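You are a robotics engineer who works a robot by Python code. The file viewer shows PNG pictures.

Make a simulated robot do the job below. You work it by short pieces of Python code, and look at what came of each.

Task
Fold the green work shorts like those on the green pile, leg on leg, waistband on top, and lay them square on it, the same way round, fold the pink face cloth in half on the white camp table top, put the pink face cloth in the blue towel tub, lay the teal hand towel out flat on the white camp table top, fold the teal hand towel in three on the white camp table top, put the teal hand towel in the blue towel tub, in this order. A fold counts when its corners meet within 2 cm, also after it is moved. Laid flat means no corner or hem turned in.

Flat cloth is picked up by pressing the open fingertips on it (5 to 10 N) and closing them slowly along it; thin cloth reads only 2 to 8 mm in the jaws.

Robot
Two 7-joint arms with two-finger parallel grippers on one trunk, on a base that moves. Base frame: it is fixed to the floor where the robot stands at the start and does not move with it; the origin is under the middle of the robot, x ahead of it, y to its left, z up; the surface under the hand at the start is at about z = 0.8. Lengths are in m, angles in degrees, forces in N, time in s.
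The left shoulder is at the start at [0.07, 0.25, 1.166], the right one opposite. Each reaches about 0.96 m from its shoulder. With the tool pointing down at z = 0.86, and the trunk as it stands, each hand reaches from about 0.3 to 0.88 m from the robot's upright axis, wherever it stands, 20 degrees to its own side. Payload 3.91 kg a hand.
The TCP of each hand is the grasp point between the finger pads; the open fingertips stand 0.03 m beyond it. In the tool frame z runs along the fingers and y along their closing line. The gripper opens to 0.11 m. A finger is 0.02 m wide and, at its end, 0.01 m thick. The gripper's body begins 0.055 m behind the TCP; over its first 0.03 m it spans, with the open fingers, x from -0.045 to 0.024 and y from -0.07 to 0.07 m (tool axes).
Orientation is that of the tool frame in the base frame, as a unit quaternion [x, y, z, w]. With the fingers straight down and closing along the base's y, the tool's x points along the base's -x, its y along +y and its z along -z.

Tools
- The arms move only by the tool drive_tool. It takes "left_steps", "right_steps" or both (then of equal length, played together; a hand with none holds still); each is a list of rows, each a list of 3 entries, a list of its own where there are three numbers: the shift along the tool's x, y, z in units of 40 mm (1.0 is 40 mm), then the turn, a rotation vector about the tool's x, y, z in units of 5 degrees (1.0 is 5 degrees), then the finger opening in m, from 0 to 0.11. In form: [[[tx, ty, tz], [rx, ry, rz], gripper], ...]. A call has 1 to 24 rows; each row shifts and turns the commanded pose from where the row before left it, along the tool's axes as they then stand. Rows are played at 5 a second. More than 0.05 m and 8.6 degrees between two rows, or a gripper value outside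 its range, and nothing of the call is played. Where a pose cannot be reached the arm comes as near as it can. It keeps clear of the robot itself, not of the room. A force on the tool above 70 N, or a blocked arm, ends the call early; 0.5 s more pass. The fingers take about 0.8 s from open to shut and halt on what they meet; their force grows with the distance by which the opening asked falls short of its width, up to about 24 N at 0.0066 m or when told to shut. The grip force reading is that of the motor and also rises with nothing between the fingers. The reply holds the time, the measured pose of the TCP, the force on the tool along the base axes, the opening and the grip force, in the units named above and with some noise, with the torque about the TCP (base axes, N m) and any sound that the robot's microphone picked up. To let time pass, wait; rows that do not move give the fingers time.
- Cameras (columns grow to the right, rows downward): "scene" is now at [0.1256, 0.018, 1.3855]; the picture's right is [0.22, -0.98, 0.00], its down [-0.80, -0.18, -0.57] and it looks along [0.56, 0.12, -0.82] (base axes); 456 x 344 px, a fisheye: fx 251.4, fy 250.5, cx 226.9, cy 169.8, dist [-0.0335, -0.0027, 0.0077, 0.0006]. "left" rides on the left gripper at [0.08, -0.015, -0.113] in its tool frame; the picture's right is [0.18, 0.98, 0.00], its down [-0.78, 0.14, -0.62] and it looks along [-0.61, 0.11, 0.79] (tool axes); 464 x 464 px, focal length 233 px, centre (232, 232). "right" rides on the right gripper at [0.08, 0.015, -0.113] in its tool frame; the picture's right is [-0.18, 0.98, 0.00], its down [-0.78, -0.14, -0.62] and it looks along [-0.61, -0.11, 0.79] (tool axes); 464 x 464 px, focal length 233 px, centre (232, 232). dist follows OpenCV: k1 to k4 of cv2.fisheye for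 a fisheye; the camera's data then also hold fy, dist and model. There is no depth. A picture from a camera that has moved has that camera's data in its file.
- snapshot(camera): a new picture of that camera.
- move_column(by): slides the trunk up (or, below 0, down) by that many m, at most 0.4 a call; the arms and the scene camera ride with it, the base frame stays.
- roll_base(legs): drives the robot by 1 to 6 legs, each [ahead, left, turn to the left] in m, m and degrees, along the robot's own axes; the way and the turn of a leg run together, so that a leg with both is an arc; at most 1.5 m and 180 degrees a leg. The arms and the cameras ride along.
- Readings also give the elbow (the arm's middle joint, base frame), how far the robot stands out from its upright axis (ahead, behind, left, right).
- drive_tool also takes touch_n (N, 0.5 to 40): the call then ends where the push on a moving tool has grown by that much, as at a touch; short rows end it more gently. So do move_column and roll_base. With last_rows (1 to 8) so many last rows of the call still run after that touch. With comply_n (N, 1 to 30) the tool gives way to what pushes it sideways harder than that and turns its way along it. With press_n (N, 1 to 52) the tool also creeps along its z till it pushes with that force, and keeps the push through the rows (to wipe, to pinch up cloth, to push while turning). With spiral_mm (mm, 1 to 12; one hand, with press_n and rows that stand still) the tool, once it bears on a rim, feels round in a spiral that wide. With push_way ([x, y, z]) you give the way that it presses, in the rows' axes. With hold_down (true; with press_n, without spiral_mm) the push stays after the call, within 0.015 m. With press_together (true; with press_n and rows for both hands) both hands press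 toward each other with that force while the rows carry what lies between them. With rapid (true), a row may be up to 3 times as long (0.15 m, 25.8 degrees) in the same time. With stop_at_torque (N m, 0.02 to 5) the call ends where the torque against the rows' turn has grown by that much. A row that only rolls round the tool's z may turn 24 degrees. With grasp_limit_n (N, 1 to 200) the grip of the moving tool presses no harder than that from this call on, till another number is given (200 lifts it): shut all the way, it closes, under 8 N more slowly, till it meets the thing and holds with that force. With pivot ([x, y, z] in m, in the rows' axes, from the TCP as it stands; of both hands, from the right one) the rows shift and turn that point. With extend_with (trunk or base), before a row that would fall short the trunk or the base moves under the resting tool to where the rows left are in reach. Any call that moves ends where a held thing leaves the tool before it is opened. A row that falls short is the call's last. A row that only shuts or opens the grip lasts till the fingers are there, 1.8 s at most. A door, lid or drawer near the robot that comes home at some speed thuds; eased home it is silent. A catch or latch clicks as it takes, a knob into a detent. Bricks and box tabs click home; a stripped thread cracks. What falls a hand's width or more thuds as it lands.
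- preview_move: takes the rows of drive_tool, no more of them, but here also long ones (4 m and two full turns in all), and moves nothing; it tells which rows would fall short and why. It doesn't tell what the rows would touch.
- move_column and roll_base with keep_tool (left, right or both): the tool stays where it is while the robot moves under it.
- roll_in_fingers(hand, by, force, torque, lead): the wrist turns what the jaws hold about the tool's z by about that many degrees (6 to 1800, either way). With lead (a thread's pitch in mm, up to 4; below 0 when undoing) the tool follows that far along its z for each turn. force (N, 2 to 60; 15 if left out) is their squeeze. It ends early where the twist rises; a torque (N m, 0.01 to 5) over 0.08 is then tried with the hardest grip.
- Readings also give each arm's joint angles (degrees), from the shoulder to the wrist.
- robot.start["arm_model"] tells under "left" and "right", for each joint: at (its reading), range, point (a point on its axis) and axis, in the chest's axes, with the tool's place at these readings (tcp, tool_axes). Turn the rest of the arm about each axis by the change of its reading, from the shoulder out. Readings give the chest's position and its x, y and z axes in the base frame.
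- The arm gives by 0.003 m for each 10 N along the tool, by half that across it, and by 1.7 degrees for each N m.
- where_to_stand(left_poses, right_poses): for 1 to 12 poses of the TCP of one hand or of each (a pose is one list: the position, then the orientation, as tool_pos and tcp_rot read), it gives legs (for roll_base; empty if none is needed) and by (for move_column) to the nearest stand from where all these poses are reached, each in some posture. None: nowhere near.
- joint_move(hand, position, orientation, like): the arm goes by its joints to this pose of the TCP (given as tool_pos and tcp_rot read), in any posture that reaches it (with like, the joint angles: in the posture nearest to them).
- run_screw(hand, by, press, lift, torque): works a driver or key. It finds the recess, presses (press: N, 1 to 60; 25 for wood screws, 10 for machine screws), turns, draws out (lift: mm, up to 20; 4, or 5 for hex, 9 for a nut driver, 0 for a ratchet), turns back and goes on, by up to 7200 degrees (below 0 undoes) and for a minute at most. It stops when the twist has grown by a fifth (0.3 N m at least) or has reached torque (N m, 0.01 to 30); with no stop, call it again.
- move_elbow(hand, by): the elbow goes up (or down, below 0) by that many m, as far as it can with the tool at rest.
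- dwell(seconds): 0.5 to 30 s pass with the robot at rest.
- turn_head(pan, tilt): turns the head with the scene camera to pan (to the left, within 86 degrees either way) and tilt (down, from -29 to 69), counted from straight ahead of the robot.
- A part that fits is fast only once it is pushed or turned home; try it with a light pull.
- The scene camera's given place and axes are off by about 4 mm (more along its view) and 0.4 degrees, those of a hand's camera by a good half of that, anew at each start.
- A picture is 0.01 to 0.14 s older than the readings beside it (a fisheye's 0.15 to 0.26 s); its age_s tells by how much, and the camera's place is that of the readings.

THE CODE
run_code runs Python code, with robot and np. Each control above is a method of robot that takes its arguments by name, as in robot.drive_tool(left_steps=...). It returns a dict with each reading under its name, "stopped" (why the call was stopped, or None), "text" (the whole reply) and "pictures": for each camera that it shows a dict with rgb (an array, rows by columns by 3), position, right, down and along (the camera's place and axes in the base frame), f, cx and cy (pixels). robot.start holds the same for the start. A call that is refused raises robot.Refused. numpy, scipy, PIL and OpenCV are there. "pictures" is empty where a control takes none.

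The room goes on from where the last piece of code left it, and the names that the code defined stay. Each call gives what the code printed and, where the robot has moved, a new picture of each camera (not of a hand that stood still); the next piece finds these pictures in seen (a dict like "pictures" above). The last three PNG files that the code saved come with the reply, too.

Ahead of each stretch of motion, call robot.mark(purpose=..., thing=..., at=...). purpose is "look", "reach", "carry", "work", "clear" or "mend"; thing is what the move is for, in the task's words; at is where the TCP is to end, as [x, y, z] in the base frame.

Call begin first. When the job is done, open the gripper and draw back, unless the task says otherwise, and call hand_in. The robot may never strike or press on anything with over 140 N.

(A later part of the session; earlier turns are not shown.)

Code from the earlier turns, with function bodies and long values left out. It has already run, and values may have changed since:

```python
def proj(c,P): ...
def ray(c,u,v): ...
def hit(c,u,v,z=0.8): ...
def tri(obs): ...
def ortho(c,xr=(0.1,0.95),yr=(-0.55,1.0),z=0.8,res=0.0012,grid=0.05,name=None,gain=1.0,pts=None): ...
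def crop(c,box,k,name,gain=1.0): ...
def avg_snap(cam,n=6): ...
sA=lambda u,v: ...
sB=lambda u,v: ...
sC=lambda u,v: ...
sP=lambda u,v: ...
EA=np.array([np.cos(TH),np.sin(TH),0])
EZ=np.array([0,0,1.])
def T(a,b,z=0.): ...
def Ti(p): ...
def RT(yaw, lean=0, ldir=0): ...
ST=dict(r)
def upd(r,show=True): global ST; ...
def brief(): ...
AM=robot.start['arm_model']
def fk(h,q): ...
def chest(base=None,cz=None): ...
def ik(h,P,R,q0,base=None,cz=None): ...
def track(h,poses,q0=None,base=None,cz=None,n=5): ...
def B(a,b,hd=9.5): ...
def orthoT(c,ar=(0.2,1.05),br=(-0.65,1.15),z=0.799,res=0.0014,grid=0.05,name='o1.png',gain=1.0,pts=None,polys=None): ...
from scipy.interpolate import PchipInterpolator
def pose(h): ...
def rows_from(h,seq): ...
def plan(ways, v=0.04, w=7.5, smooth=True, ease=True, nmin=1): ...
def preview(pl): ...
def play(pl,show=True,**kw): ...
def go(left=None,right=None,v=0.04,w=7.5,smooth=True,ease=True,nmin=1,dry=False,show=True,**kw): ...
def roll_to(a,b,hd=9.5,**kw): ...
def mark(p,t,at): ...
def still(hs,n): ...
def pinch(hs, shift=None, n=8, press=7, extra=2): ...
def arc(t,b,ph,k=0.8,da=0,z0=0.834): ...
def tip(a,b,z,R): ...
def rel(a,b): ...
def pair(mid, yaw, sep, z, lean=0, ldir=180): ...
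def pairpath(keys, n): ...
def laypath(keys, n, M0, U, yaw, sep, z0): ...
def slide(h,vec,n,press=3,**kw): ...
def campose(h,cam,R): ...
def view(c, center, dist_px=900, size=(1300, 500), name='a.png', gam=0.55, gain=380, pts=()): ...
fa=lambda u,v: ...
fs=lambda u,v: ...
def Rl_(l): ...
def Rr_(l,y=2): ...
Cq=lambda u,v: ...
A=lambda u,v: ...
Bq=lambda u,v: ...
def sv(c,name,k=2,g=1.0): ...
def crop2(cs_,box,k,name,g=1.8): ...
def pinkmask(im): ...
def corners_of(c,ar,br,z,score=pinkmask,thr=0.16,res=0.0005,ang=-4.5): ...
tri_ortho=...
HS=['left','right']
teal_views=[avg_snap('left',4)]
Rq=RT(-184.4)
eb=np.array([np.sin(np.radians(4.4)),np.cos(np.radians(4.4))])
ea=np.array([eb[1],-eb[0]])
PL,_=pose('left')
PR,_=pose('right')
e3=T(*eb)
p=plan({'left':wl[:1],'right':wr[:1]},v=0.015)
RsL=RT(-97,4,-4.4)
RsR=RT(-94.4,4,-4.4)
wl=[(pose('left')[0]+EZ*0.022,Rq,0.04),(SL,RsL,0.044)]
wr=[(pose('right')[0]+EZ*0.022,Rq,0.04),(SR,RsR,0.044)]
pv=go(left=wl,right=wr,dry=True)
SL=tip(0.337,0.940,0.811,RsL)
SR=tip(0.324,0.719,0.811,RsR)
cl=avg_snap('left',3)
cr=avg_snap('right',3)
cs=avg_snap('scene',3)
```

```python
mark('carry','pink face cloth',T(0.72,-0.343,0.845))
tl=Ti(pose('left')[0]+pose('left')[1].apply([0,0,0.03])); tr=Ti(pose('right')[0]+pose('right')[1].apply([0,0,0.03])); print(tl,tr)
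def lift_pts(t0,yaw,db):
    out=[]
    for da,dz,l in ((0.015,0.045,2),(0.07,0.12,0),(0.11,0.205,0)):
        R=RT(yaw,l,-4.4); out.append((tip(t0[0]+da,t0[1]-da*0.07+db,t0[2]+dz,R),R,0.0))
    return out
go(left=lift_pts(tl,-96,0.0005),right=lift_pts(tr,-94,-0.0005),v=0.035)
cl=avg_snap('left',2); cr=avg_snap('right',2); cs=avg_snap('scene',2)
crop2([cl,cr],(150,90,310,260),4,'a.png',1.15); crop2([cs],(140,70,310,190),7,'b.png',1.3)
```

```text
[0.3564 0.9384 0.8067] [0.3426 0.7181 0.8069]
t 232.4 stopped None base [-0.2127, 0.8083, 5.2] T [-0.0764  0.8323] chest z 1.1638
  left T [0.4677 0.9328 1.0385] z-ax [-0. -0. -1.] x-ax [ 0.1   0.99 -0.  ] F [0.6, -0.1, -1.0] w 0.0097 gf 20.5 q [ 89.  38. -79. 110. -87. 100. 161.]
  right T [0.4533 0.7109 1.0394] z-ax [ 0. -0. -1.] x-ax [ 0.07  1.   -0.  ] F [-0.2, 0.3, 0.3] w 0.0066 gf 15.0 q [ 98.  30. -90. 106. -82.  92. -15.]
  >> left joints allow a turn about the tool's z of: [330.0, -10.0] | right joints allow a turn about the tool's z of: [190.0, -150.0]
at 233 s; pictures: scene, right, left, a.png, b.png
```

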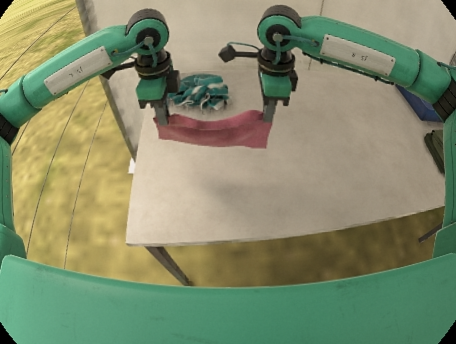

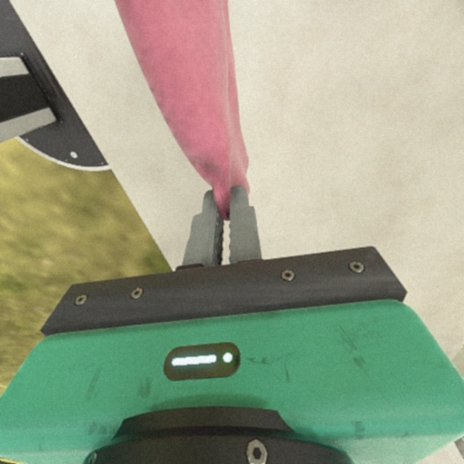

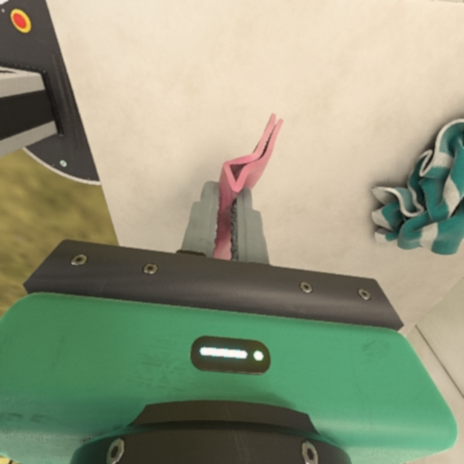

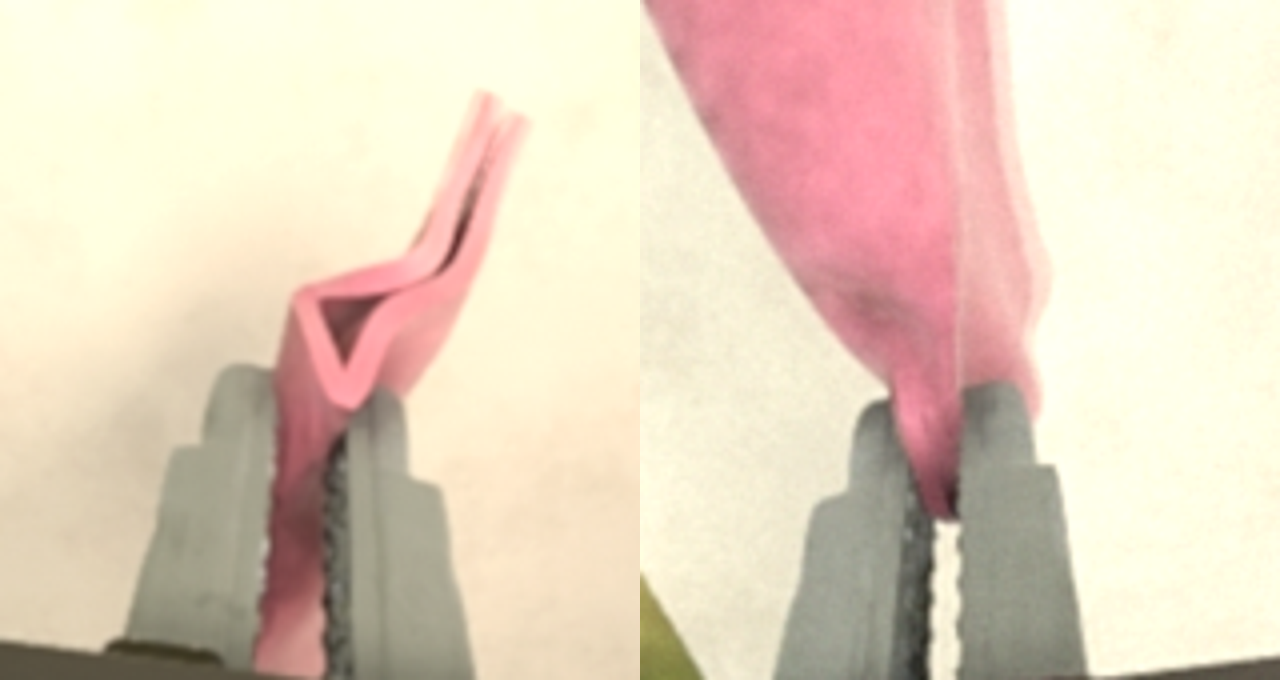

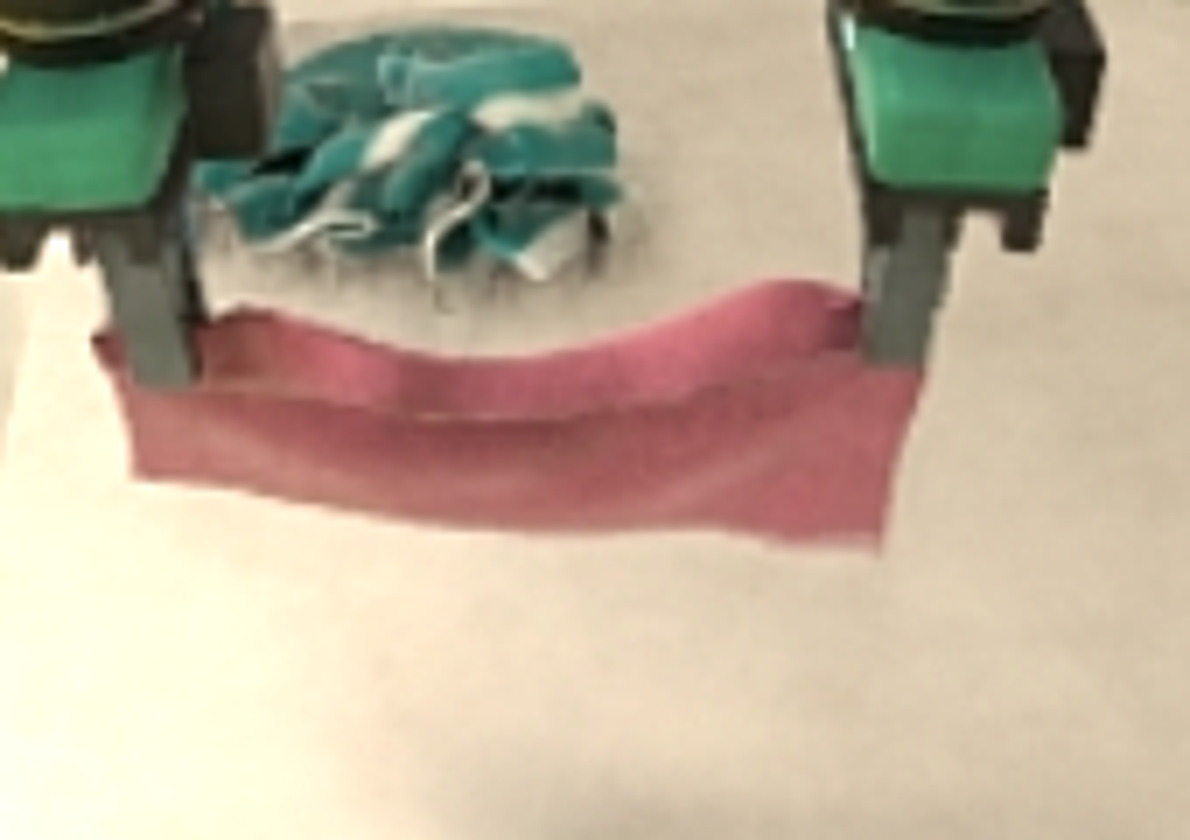

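```python
def hit_a(c,u,v,a):
    o=np.asarray(c['position']); p=hit(c,u,v,0.0); d=p-o; t=(a-o@EA)/(d@EA); return Ti(o+t*d)
for (x,y) in ((880,555),(135,478),(520,532),(480,420),(480,358),(790,280)):
    print((x,y),np.round(hit_a(cs,140+x/7-0.5,70+y/7-0.5,0.455),3))
r=roll_to(0.08,-0.275,hd=9.5)
cl=avg_snap('left',2); cr=avg_snap('right',2); cs=avg_snap('scene',2)
tri_ortho((cs,cl,cr),(0.55,1.0),(-0.62,-0.08),0.872,0.0012,pts=[Ti(pose('left')[0]),Ti(pose('right')[0])],gain=1.4)
```

```text
(880, 555) [0.455 0.692 0.887]
(135, 478) [0.455 0.953 0.954]
(520, 532) [0.455 0.824 0.912]
(480, 420) [0.455 0.835 0.97 ]
(480, 358) [0.455 0.833 0.998]
(790, 280) [0.455 0.737 1.024]
t 240.3 stopped None base [0.1176, -0.2545, 8.8] T [ 0.074  -0.2704] chest z 1.1634
  left T [ 0.6074 -0.1313  1.038 ] z-ax [-0. -0. -1.] x-ax [ 0.03  1.   -0.  ] F [0.7, -0.1, -0.3] w 0.0097 gf 20.2 q [ 89.  39. -79. 110. -87. 100. 161.]
  right T [ 0.6082 -0.3535  1.0393] z-ax [ 0. -0. -1.] x-ax [ 0.  1. -0.] F [-0.1, 0.5, 0.1] w 0.0066 gf 15.2 q [ 98.  30. -90. 106. -82.  92. -14.]
at 240 s; pictures: scene, right, left, o1.png
```

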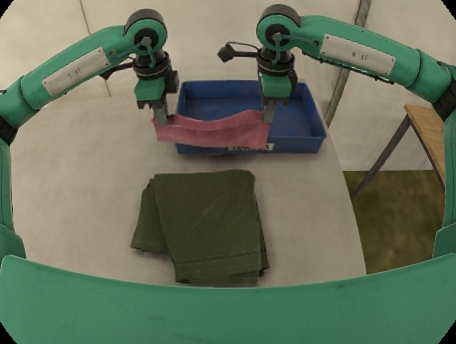

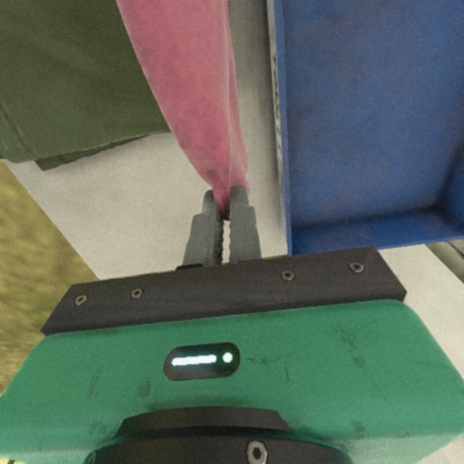

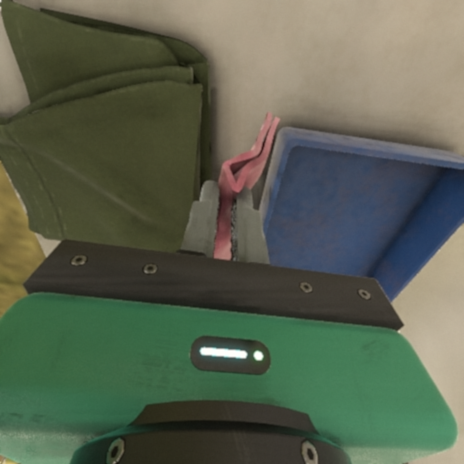

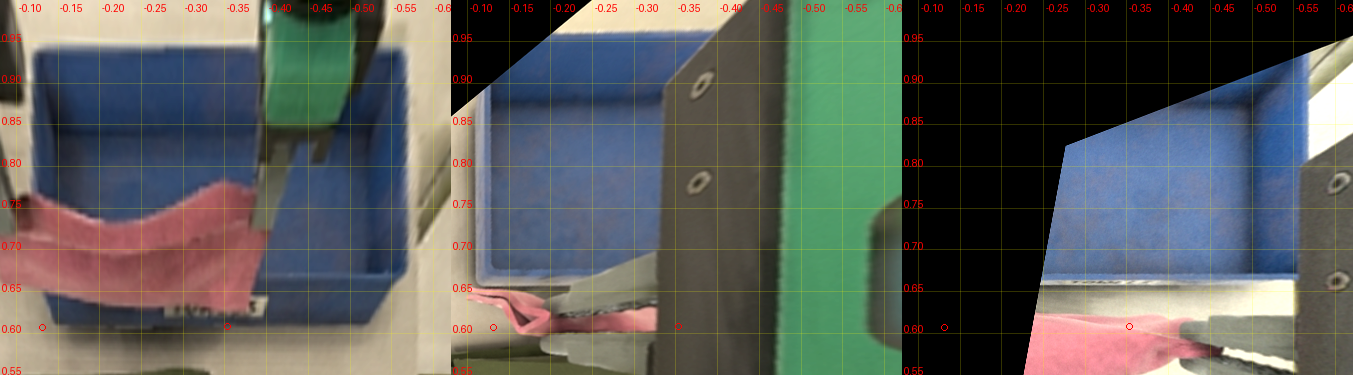

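```python
tl=Ti(pose('left')[0]+pose('left')[1].apply([0,0,0.03])); tr=Ti(pose('right')[0]+pose('right')[1].apply([0,0,0.03]))
ZF=0.805
def keypath(keys,n,fn):
    K=np.array(keys,float); f=PchipInterpolator(K[:,0],K[:,1:]); wt=np.ones(n); wt[0]=wt[-1]=0.5
    ts=K[0,0]+np.cumsum(wt)/wt.sum()*(K[-1,0]-K[0,0]); ws=[fn(*x) for x in f(np.minimum(ts,K[-1,0]))]
    return {h:[w[h] for w in ws] for h in ws[0]}
def fn(a,db,h,l,g=0.0):
    Rl=RT(-92.4,l,0); Rr=RT(-90.4,l,0)
    return {'left':(tip(a,tl[1]+db,ZF+h,Rl),Rl,g),'right':(tip(a,tr[1]+db,ZF+h,Rr),Rr,g)}
h0=tl[2]-ZF
kA=[[0,0.608,0,h0,0],[2,0.72,-0.06,h0+0.005,5],[4,0.84,-0.088,0.19,11],[5.2,0.878,-0.09,0.155,12]]
kB=[[0,0.878,-0.09,0.155,12],[1,0.858,-0.09,0.12,11],[2.3,0.815,-0.09,0.08,9],[3.5,0.777,-0.09,0.046,7],[4.3,0.763,-0.09,0.024,5],[4.9,0.761,-0.09,0.012,4]]
pA=keypath(kA,11,fn); pB=keypath(kB,13,fn)
pv=preview({h:pA[h]+pB[h] for h in HS}); print(pv['text'][:400])
if 'every row' in pv['text']:
    mark('carry','pink face cloth',(pB['left'][-1][0]+pB['right'][-1][0])/2)
    r=play({h:pA[h]+pB[h] for h in HS})
    cl=avg_snap('left',2); cr=avg_snap('right',2); cs=avg_snap('scene',2)
    sv(cl,'l.png',2,1.3); crop2([cs],(160,50,340,170),7,'b.png',1.6)
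```

```text
rows 24 every row is in reach
every row is in reach
t 246.2 stopped None base [0.1176, -0.2545, 8.8] T [ 0.074  -0.2704] chest z 1.1635
  left T [ 0.7592 -0.2226  0.8481] z-ax [ 0.07  0.   -1.  ] x-ax [0.04 1.   0.01] F [0.4, -0.3, 1.5] w 0.0097 gf 20.2 q [  77.   18.  -88.   74. -105.   83.  146.]
  right T [ 0.7588 -0.4433  0.8483] z-ax [ 0.07 -0.   -1.  ] x-ax [0.01 1.   0.  ] F [0.1, -0.1, 0.8] w 0.0062 gf 14.7 q [ 83.  30. -97.  80. -98.  76. -39.]
  >> left joints allow a turn about the tool's z of: [310.0, -30.0] | right joints allow a turn about the tool's z of: [210.0, -130.0]
at 246 s; pictures: scene, right, left, l.png, b.png
```

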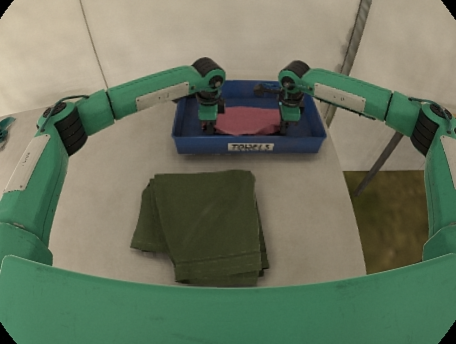

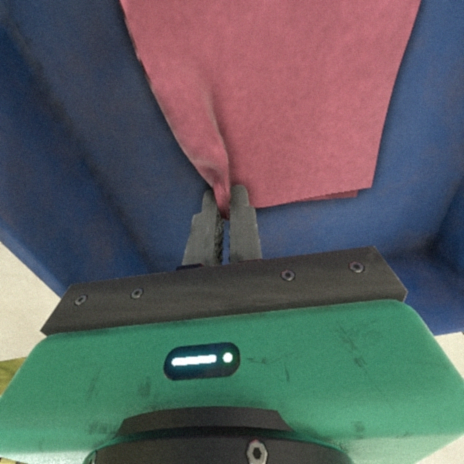

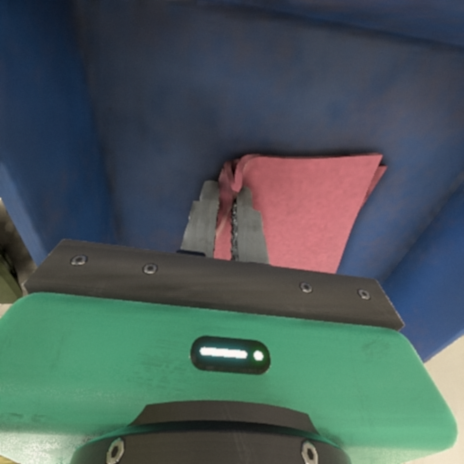

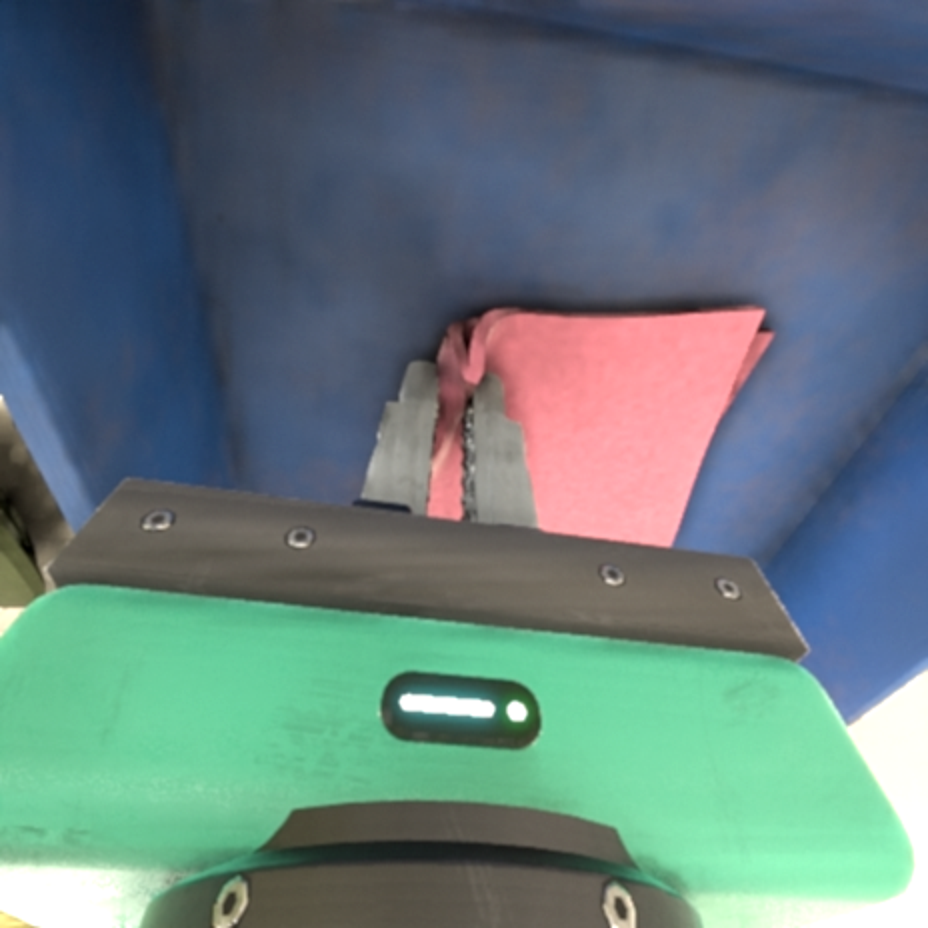

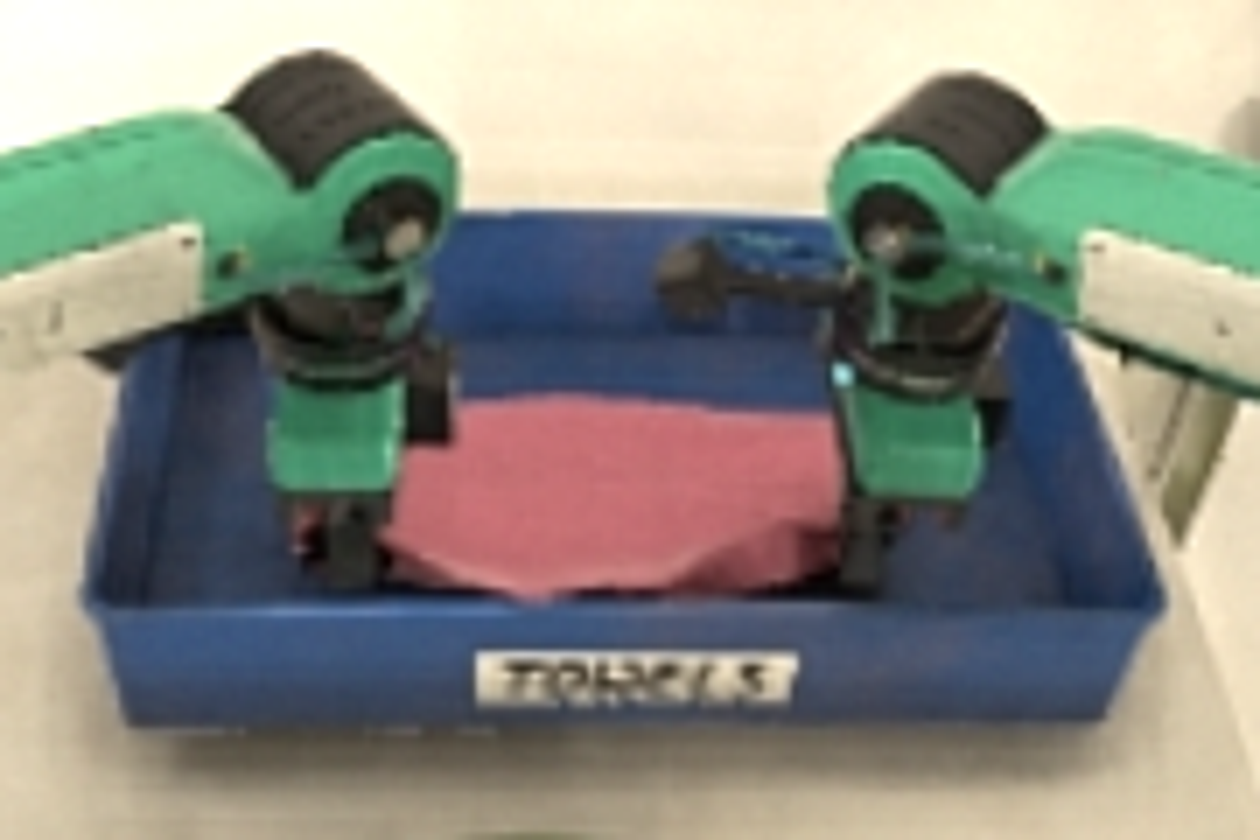

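```python
k=[[0,0.761,-0.09,0.012,4,0.008],[1,0.751,-0.09,0.013,4,0.028],[2,0.742,-0.09,0.016,3,0.047],[3,0.743,-0.09,0.045,1,0.048],[4.2,0.745,-0.09,0.095,0,0.048]]
pC=keypath(k,9,fn)
mark('clear','pink face cloth',(pC['left'][-1][0]+pC['right'][-1][0])/2)
r=play(pC)
cl=avg_snap('left',3); cr=avg_snap('right',3); cs=avg_snap('scene',3)
tri_ortho((cl,cr),(0.66,0.94),(-0.54,-0.15),0.812,0.0006,gain=1.4)
crop2([cs],(160,50,340,170),7,'b.png',1.6)
```

```text
t 249.1 stopped None base [0.1176, -0.2545, 8.8] T [ 0.074  -0.2704] chest z 1.1628
  left T [ 0.7438 -0.2196  0.9292] z-ax [ 0. -0. -1.] x-ax [ 0.04  1.   -0.  ] F [0.4, -0.1, -0.5] w 0.0488 gf 0.1 q [ 83.  19. -85.  78. -97.  91. 147.]
  right T [ 0.7449 -0.4439  0.9292] z-ax [ 0.  0. -1.] x-ax [0. 1. 0.] F [-0.1, 0.1, 0.5] w 0.0464 gf 0.1 q [ 89.  32. -95.  83. -90.  84. -39.]
  >> left joints allow a turn about the tool's z of: [310.0, -20.0] | right joints allow a turn about the tool's z of: [210.0, -130.0]
at 249 s; pictures: scene, right, left, o1.png, b.png
```

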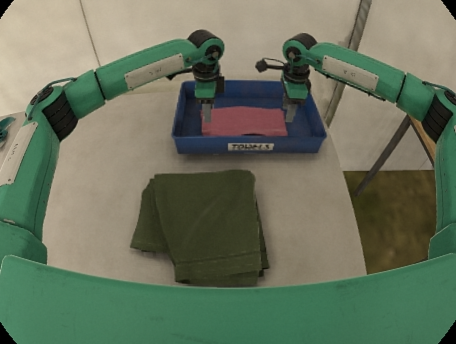

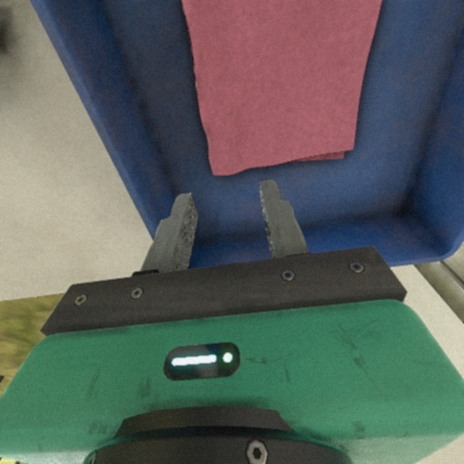

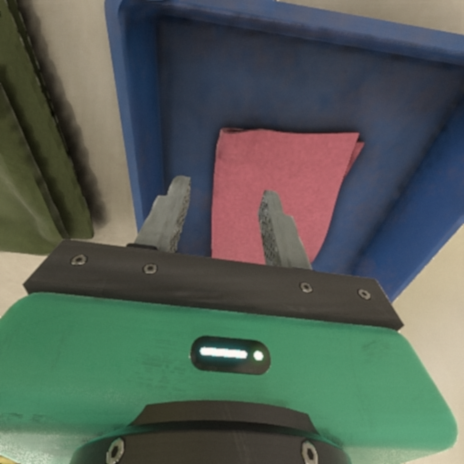

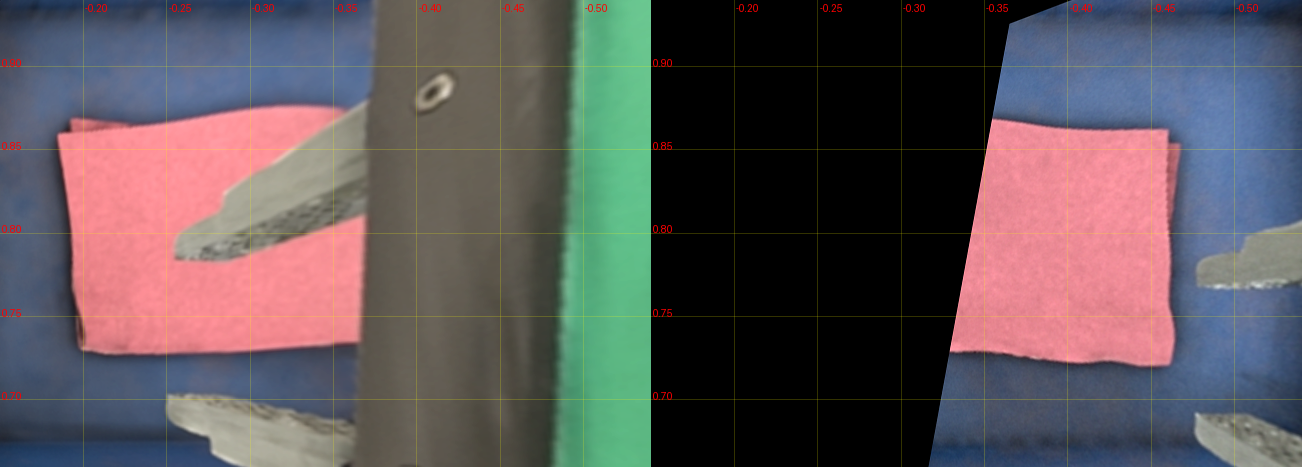

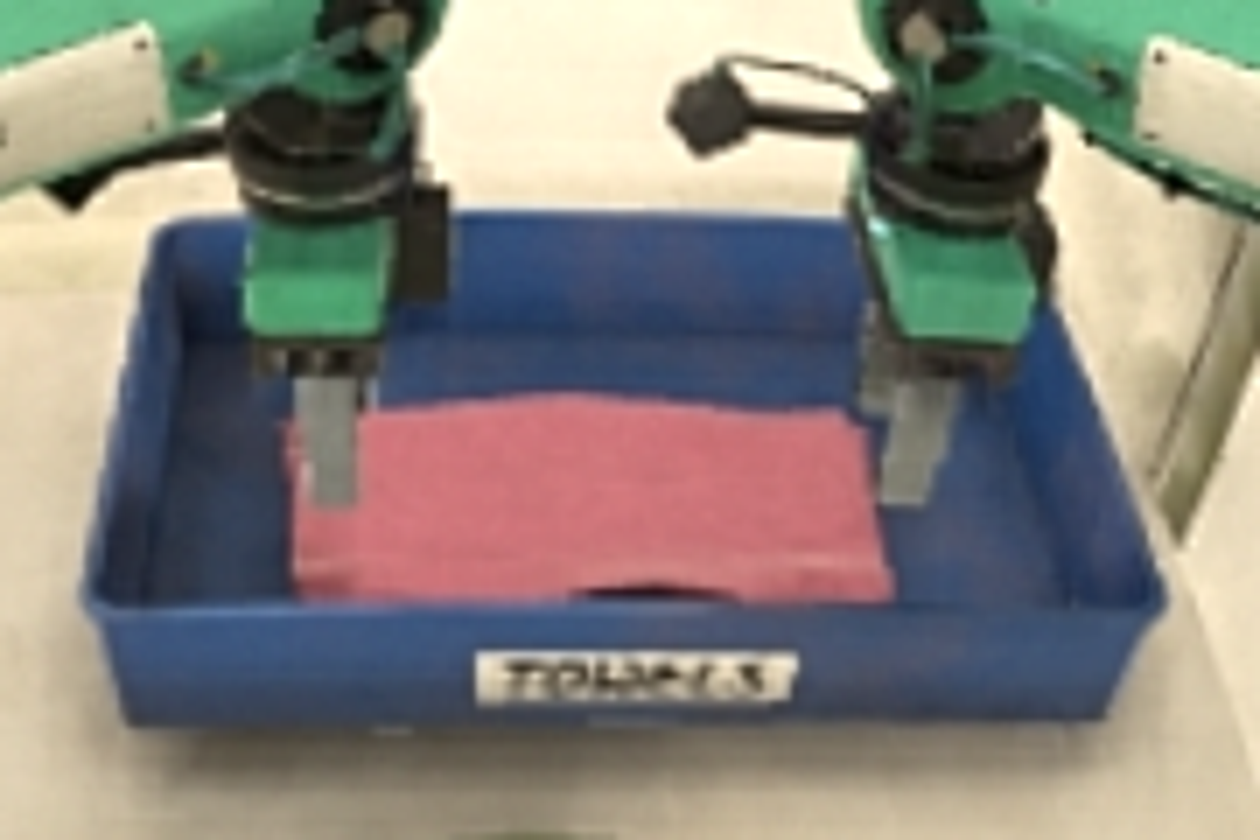

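```python
pink_ref=(cl,cr,cs)
v=view(teal_views[0],T(0.82,0.85,0.82),dist_px=1500,size=(1200,900),name='a.png',gam=0.8,gain=300)
```

```text
at 249 s; pictures: a.png
```

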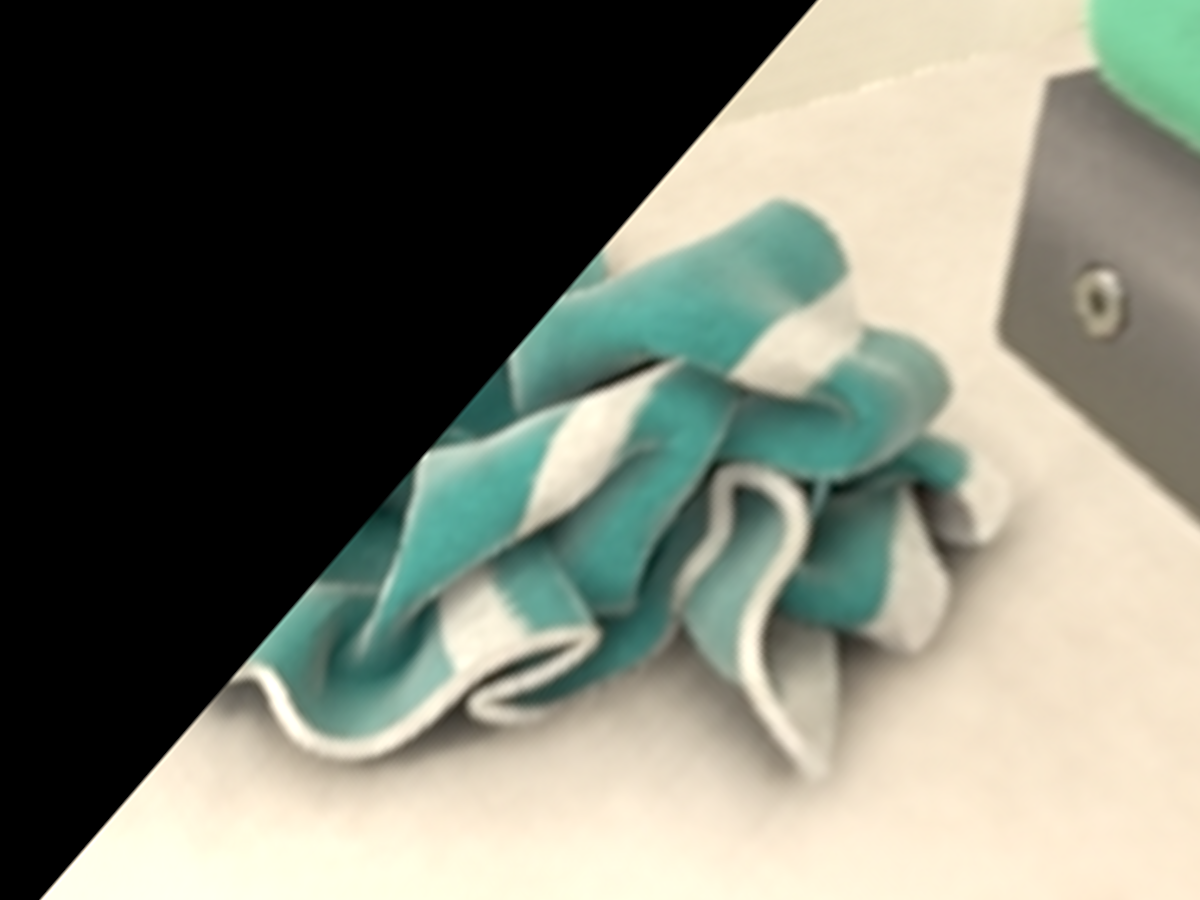

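```python
mark('reach','teal hand towel',T(0.75,0.89,1.02))
go(left=[(T(0.785,-0.095,1.02),RT(-95),0.05)],right=[(T(0.70,-0.43,1.02),RT(-90),0.05)],show=False)
r=roll_to(0.04,0.71,hd=9.5)
cl=avg_snap('left',5); cr=avg_snap('right',3); cs=avg_snap('scene',5)
teal_views+= [cl,cs]
_=orthoT(cl,(0.64,1.0),(0.68,1.02),0.82,0.00035,name='o1.png',gain=1.2)
v=view(cs,T(0.82,0.85,0.82),dist_px=3200,size=(1200,800),name='a.png',gam=0.8,gain=320)
```

```text
t 255.9 stopped None base [-0.0719, 0.7208, 8.8] T [0.0481 0.7228] chest z 1.1629
  left T [0.757  0.894  1.0201] z-ax [-0. -0. -1.] x-ax [ 0.09  1.   -0.  ] F [0.6, -0.1, -0.3] w 0.0488 gf 0.0 q [ 90.  29. -82.  74. -93.  98. 131.]
  right T [0.6717 0.5594 1.0207] z-ax [-0.  0. -1.] x-ax [0. 1. 0.] F [0.0, 0.3, 0.5] w 0.0491 gf 0.1 q [ 96.  34. -91.  92. -85.  92. -32.]
at 256 s; pictures: scene, right, left, o1.png, a.png
```

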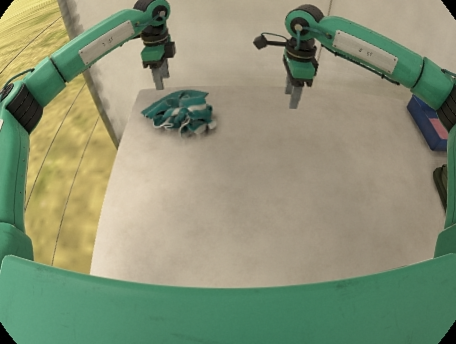

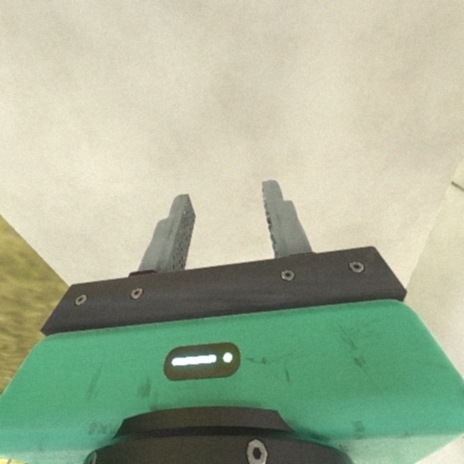

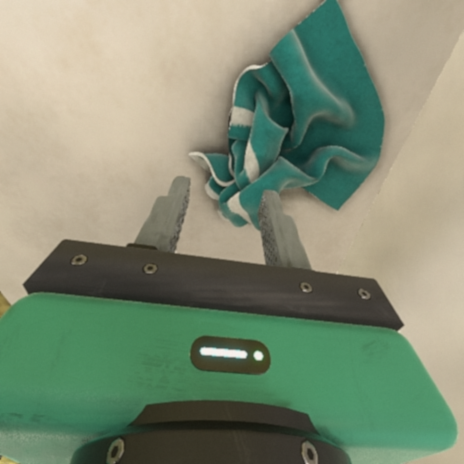

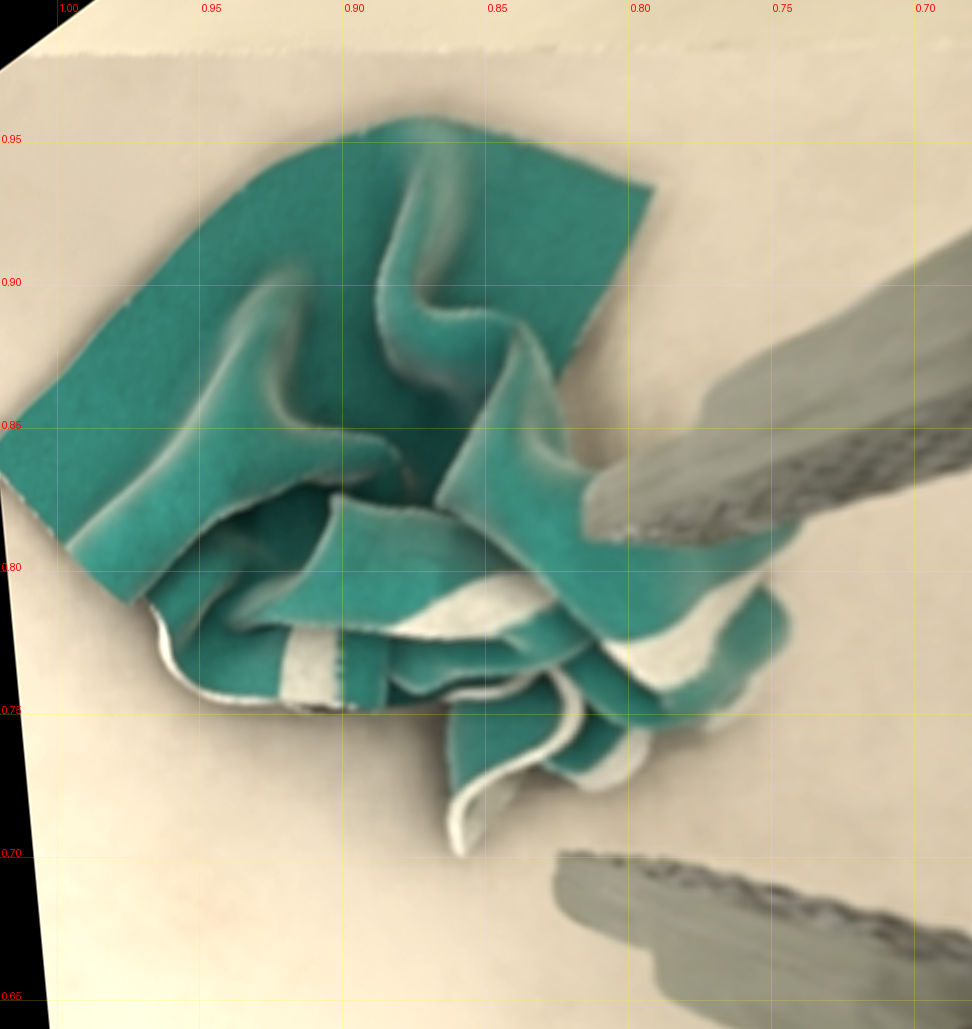

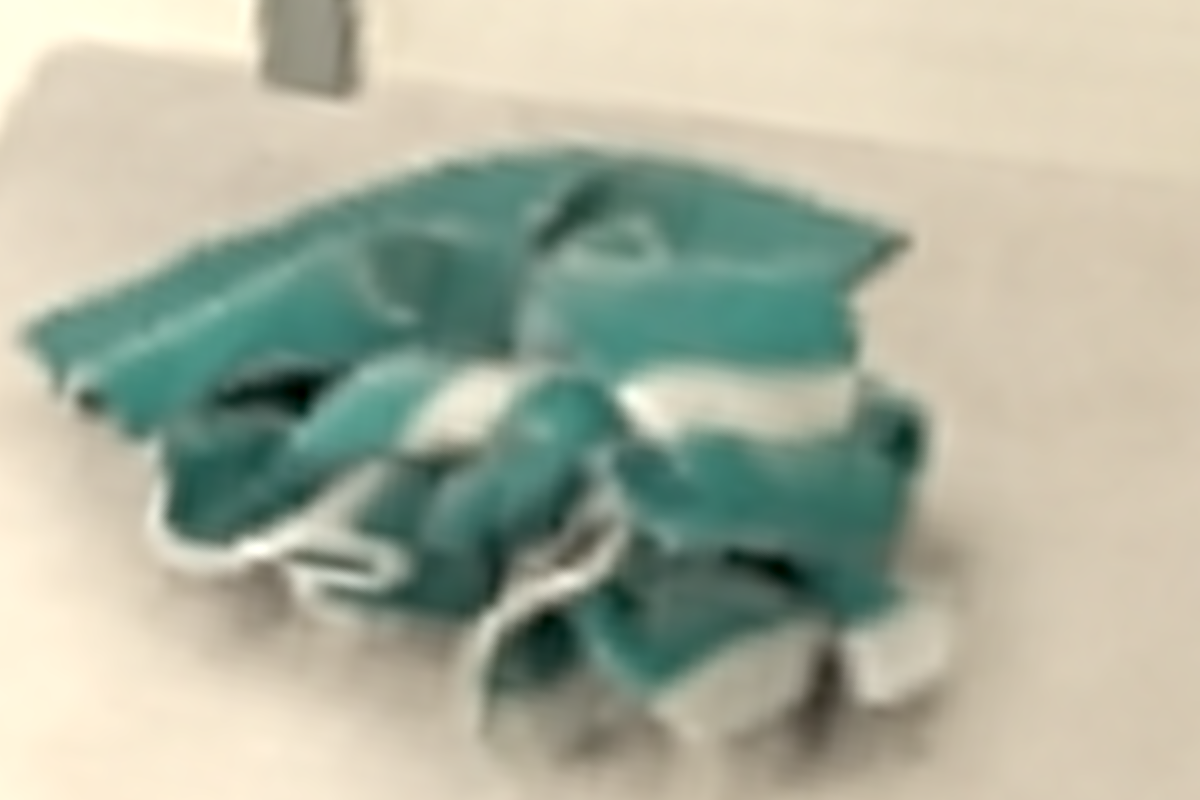

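```python
for j in robot.start['arm_model']['left']['joints'] if 'joints' in robot.start['arm_model']['left'] else robot.start['arm_model']['left']:
    print(j)
sv(cl,'l.png',3,1.2)
```

```text
at
range
point
axis
slides
tcp
tool_axes
at 256 s; pictures: l.png
```

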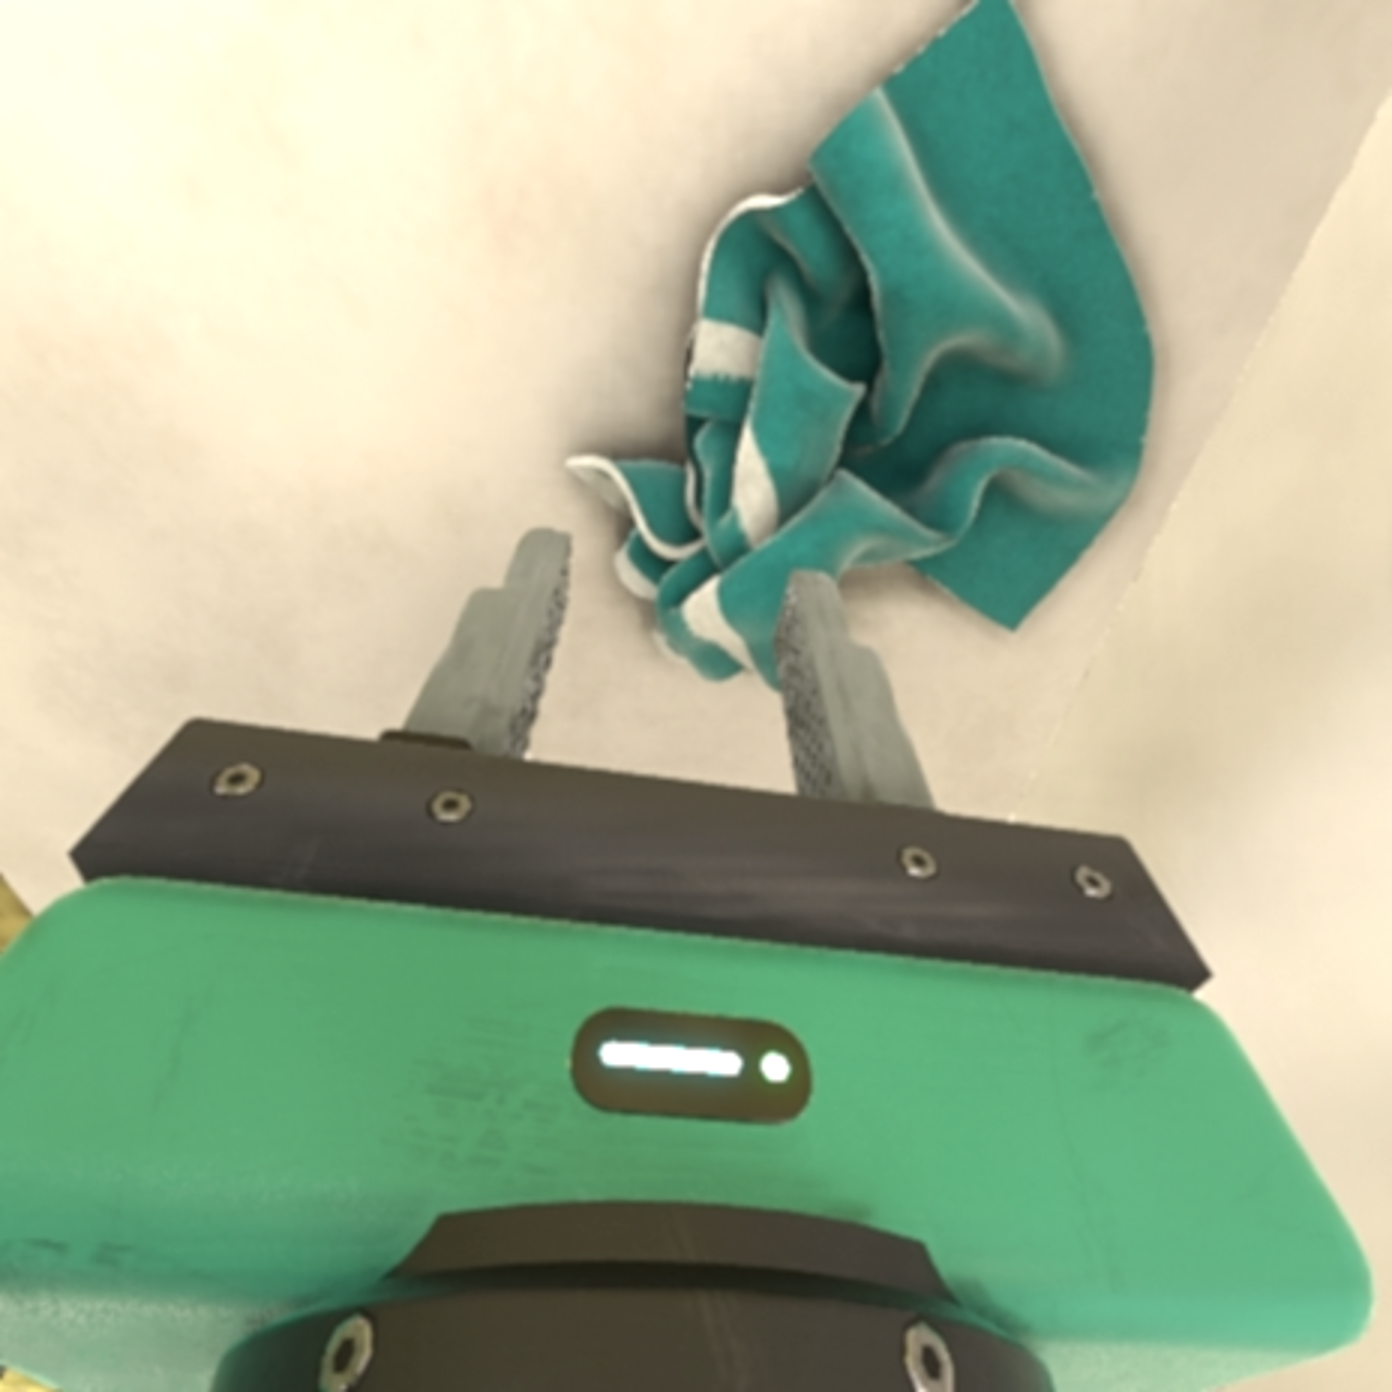

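```python
print(AM['left']['range'],AM['left']['slides'] if 'slides' in AM['left'] else '')
edge=[(1015,630),(1070,570),(1125,505),(1145,450),(1153,360),(1140,290),(1095,190),(1055,100),(1012,0)]
E=np.array([Ti(hit(cl,x/3-0.33,y/3-0.33,0.804)) for x,y in edge]); print(np.round(E,4)); print('len',np.linalg.norm(np.diff(E,axis=0),axis=1).sum())
for x,y in [(915,562),(970,0),(900,65),(810,158)]: print(np.round(Ti(hit(cl,x/3-0.33,y/3-0.33,0.804)),4))
for nm,(x,y) in (('C1',(910,238)),('C2',(20,335))):
    print(nm,np.round(Ti(hit(v,x,y,0.804)),4))
qL=ST['left_joint angles']; qR=ST['right_joint angles']
for cz in (1.164,1.25,1.32):
    print('cz',cz)
    ps=[(0.75,1.1),(0.5,1.3),(0.36,1.37),(0.6,1.12),(0.86,0.84)]
    track('left',[(T(a,0.72+0.13,z),RT(-90)) for a,z in ps],qL,B(0.05,0.72),cz)
    track('right',[(T(a,0.72-0.13,z),RT(-90)) for a,z in ps],qR,B(0.05,0.72),cz)
```

```text
[[-66.0, 170.0], [-23.0, 147.0], [-147.0, 147.0], [2.0, 144.0], [-164.0, 164.0], [-115.0, 115.0], [-172.0, 172.0]] [False, False, False, False, False, False, False]
[[0.9441 0.7824 0.804 ]
 [0.959  0.821  0.804 ]
 [0.9709 0.8577 0.804 ]
 [0.9677 0.8843 0.804 ]
 [0.9524 0.9218 0.804 ]
 [0.9341 0.9467 0.804 ]
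 [0.9012 0.9769 0.804 ]
 [0.8754 1.0008 0.804 ]
 [0.8507 1.0241 0.804 ]]
len 0.2919145678445363
[0.8772 0.8179 0.804 ]
[0.8367 1.0228 0.804 ]
[0.8177 1.0048 0.804 ]
[0.7913 0.9764 0.804 ]
C1 [0.9287 0.7787 0.804 ]
C2 [0.8333 1.0211 0.804 ]
cz 1.164
left [0.75 0.85 1.1 ] q [ 95.  23. -80.  70. -89. 103. 138.] err mm 0.0 deg 0.0 worst 0.0 elbow [0.49 1.1  1.2 ]
left [0.5  0.85 1.3 ] q [119.  34. -75. 102. -57. 113. 168.] err mm 0.0 deg 0.0 worst 0.0 elbow [0.42 1.18 1.34]
left [0.36 0.85 1.37] q [149.  38. -91. 110. -32. 105. 170.] err mm 0.0 deg 0.0 worst 0.0 elbow [0.29 1.2  1.45]
left [0.6  0.85 1.12] q [ 121.   33. -108.  102.  -65.   85.  153.] err mm 0.0 deg 0.0 worst 0.0 elbow [0.42 1.17 1.34]
left [0.86 0.85 0.84] q [  84.    2. -112.   23.  -72.   76.  111.] err mm 0.0 deg 0.0 worst 0.0 elbow [0.52 0.96 1.12]
right [0.75 0.59 1.1 ] q [101.  23. -89.  70. -82.  98. -42.] err mm 0.0 deg 0.0 worst 0.0 elbow [0.49 0.33 1.24]
right [0.5  0.59 1.3 ] q [121.  34. -77. 102. -56. 112. -12.] err mm 0.0 deg 0.0 worst 0.0 elbow [0.41 0.26 1.34]
right [0.36 0.59 1.37] q [133.  35. -71. 109. -37. 113.   2.] err mm 0.0 deg 0.0 worst 0.0 elbow [0.36 0.26 1.4 ]
right [0.6  0.59 1.12] q [106.  35. -89. 102. -75.  97. -22.] err mm 0.0 deg 0.0 worst 0.0 elbow [0.45 0.26 1.26]
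right [0.86 0.59 0.84] q [ 81.   2. -97.  23. -87.  79. -69.] err mm 0.0 deg 0.0 worst 0.0 elbow [0.51 0.48 1.1 ]
cz 1.25
left [0.75 0.85 1.1 ] q [ 89.  24. -82.  73. -93.  97. 139.] err mm 0.0 deg 0.0 worst 0.0 elbow [0.49 1.11 1.25]
left [0.5  0.85 1.3 ] q [113.  38. -79. 112. -63. 105. 170.] err mm 0.0 deg 0.0 worst 0.0 elbow [0.42 1.2  1.38]
left [0.36 0.85 1.37] q [149.  40. -98. 122. -36.  93. 170.] err mm 0.0 deg 0.0 worst 0.0 elbow [0.28 1.21 1.52]
left [0.6  0.85 1.12] q [ 118.   32. -118.  106.  -69.   73.  155.] err mm 0.0 deg 0.0 worst 0.0 elbow [0.43 1.16 1.41]
left [0.86 0.85 0.84] q [  74.   -6. -115.    6.  -68.   71.  102.] err mm 8.0 deg 0.9 worst 8.0 elbow [0.5  0.91 1.14]
right [0.75 0.59 1.1 ] q [ 94.  24. -92.  73. -86.  91. -41.] err mm 0.0 deg 0.0 worst 0.0 elbow [0.49 0.32 1.28]
right [0.5  0.59 1.3 ] q [114.  37. -80. 112. -62. 105. -10.] err mm 0.0 deg 0.0 worst 0.0 elbow [0.42 0.24 1.39]
right [0.36 0.59 1.37] q [126.  38. -72. 122. -43. 105.   5.] err mm 0.0 deg 0.0 worst 0.0 elbow [0.38 0.24 1.45]
right [0.6  0.59 1.12] q [ 99.  36. -93. 105. -82.  91. -21.] err mm 0.0 deg 0.0 worst 0.0 elbow [0.45 0.25 1.3 ]
right [0.86 0.59 0.84] q [ 73.  -6. -96.   6. -88.  73. -77.] err mm 8.2 deg 1.0 worst 8.2 elbow [0.5  0.53 1.14]
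cz 1.32
left [0.75 0.85 1.1 ] q [ 84.  24. -84.  73. -96.  91. 139.] err mm 0.0 deg 0.0 worst 0.0 elbow [0.49 1.11 1.28]
left [0.5  0.85 1.3 ] q [111.  40. -87. 118. -68.  97. 170.] err mm 0.0 deg 0.0 worst 0.0 elbow [0.42 1.21 1.44]
left [0.36 0.85 1.37] q [ 150.   40. -106.  131.  -40.   82.  170.] err mm 0.0 deg 0.0 worst 0.0 elbow [0.28 1.21 1.59]
left [0.6  0.85 1.12] q [ 117.   29. -126.  106.  -72.   63.  156.] err mm 0.0 deg 0.0 worst 0.0 elbow [0.45 1.15 1.47]
left [0.86 0.85 0.84] q [  69.   -6. -116.    6.  -69.   65.  102.] err mm 25.0 deg 2.8 worst 25.0 elbow [0.49 0.91 1.17]
right [0.75 0.59 1.1 ] q [ 89.  24. -94.  73. -89.  86. -41.] err mm 0.0 deg 0.0 worst 0.0 elbow [0.49 0.32 1.32]
right [0.5  0.59 1.3 ] q [108.  39. -83. 118. -69.  99.  -9.] err mm 0.0 deg 0.0 worst 0.0 elbow [0.43 0.23 1.42]
right [0.36 0.59 1.37] q [120.  39. -74. 130. -49.  99.   8.] err mm 0.0 deg 0.0 worst 0.0 elbow [0.39 0.23 1.49]
right [0.6  0.59 1.12] q [ 93.  36. -96. 106. -88.  86. -20.] err mm 0.0 deg 0.0 worst 0.0 elbow [0.45 0.25 1.34]
right [0.86 0.59 0.84] q [ 68.  -6. -95.   6. -90.  66. -77.] err mm 25.2 deg 2.8 worst 25.2 elbow [0.49 0.53 1.17]
at 256 s; pictures: none, as the robot has not moved
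```

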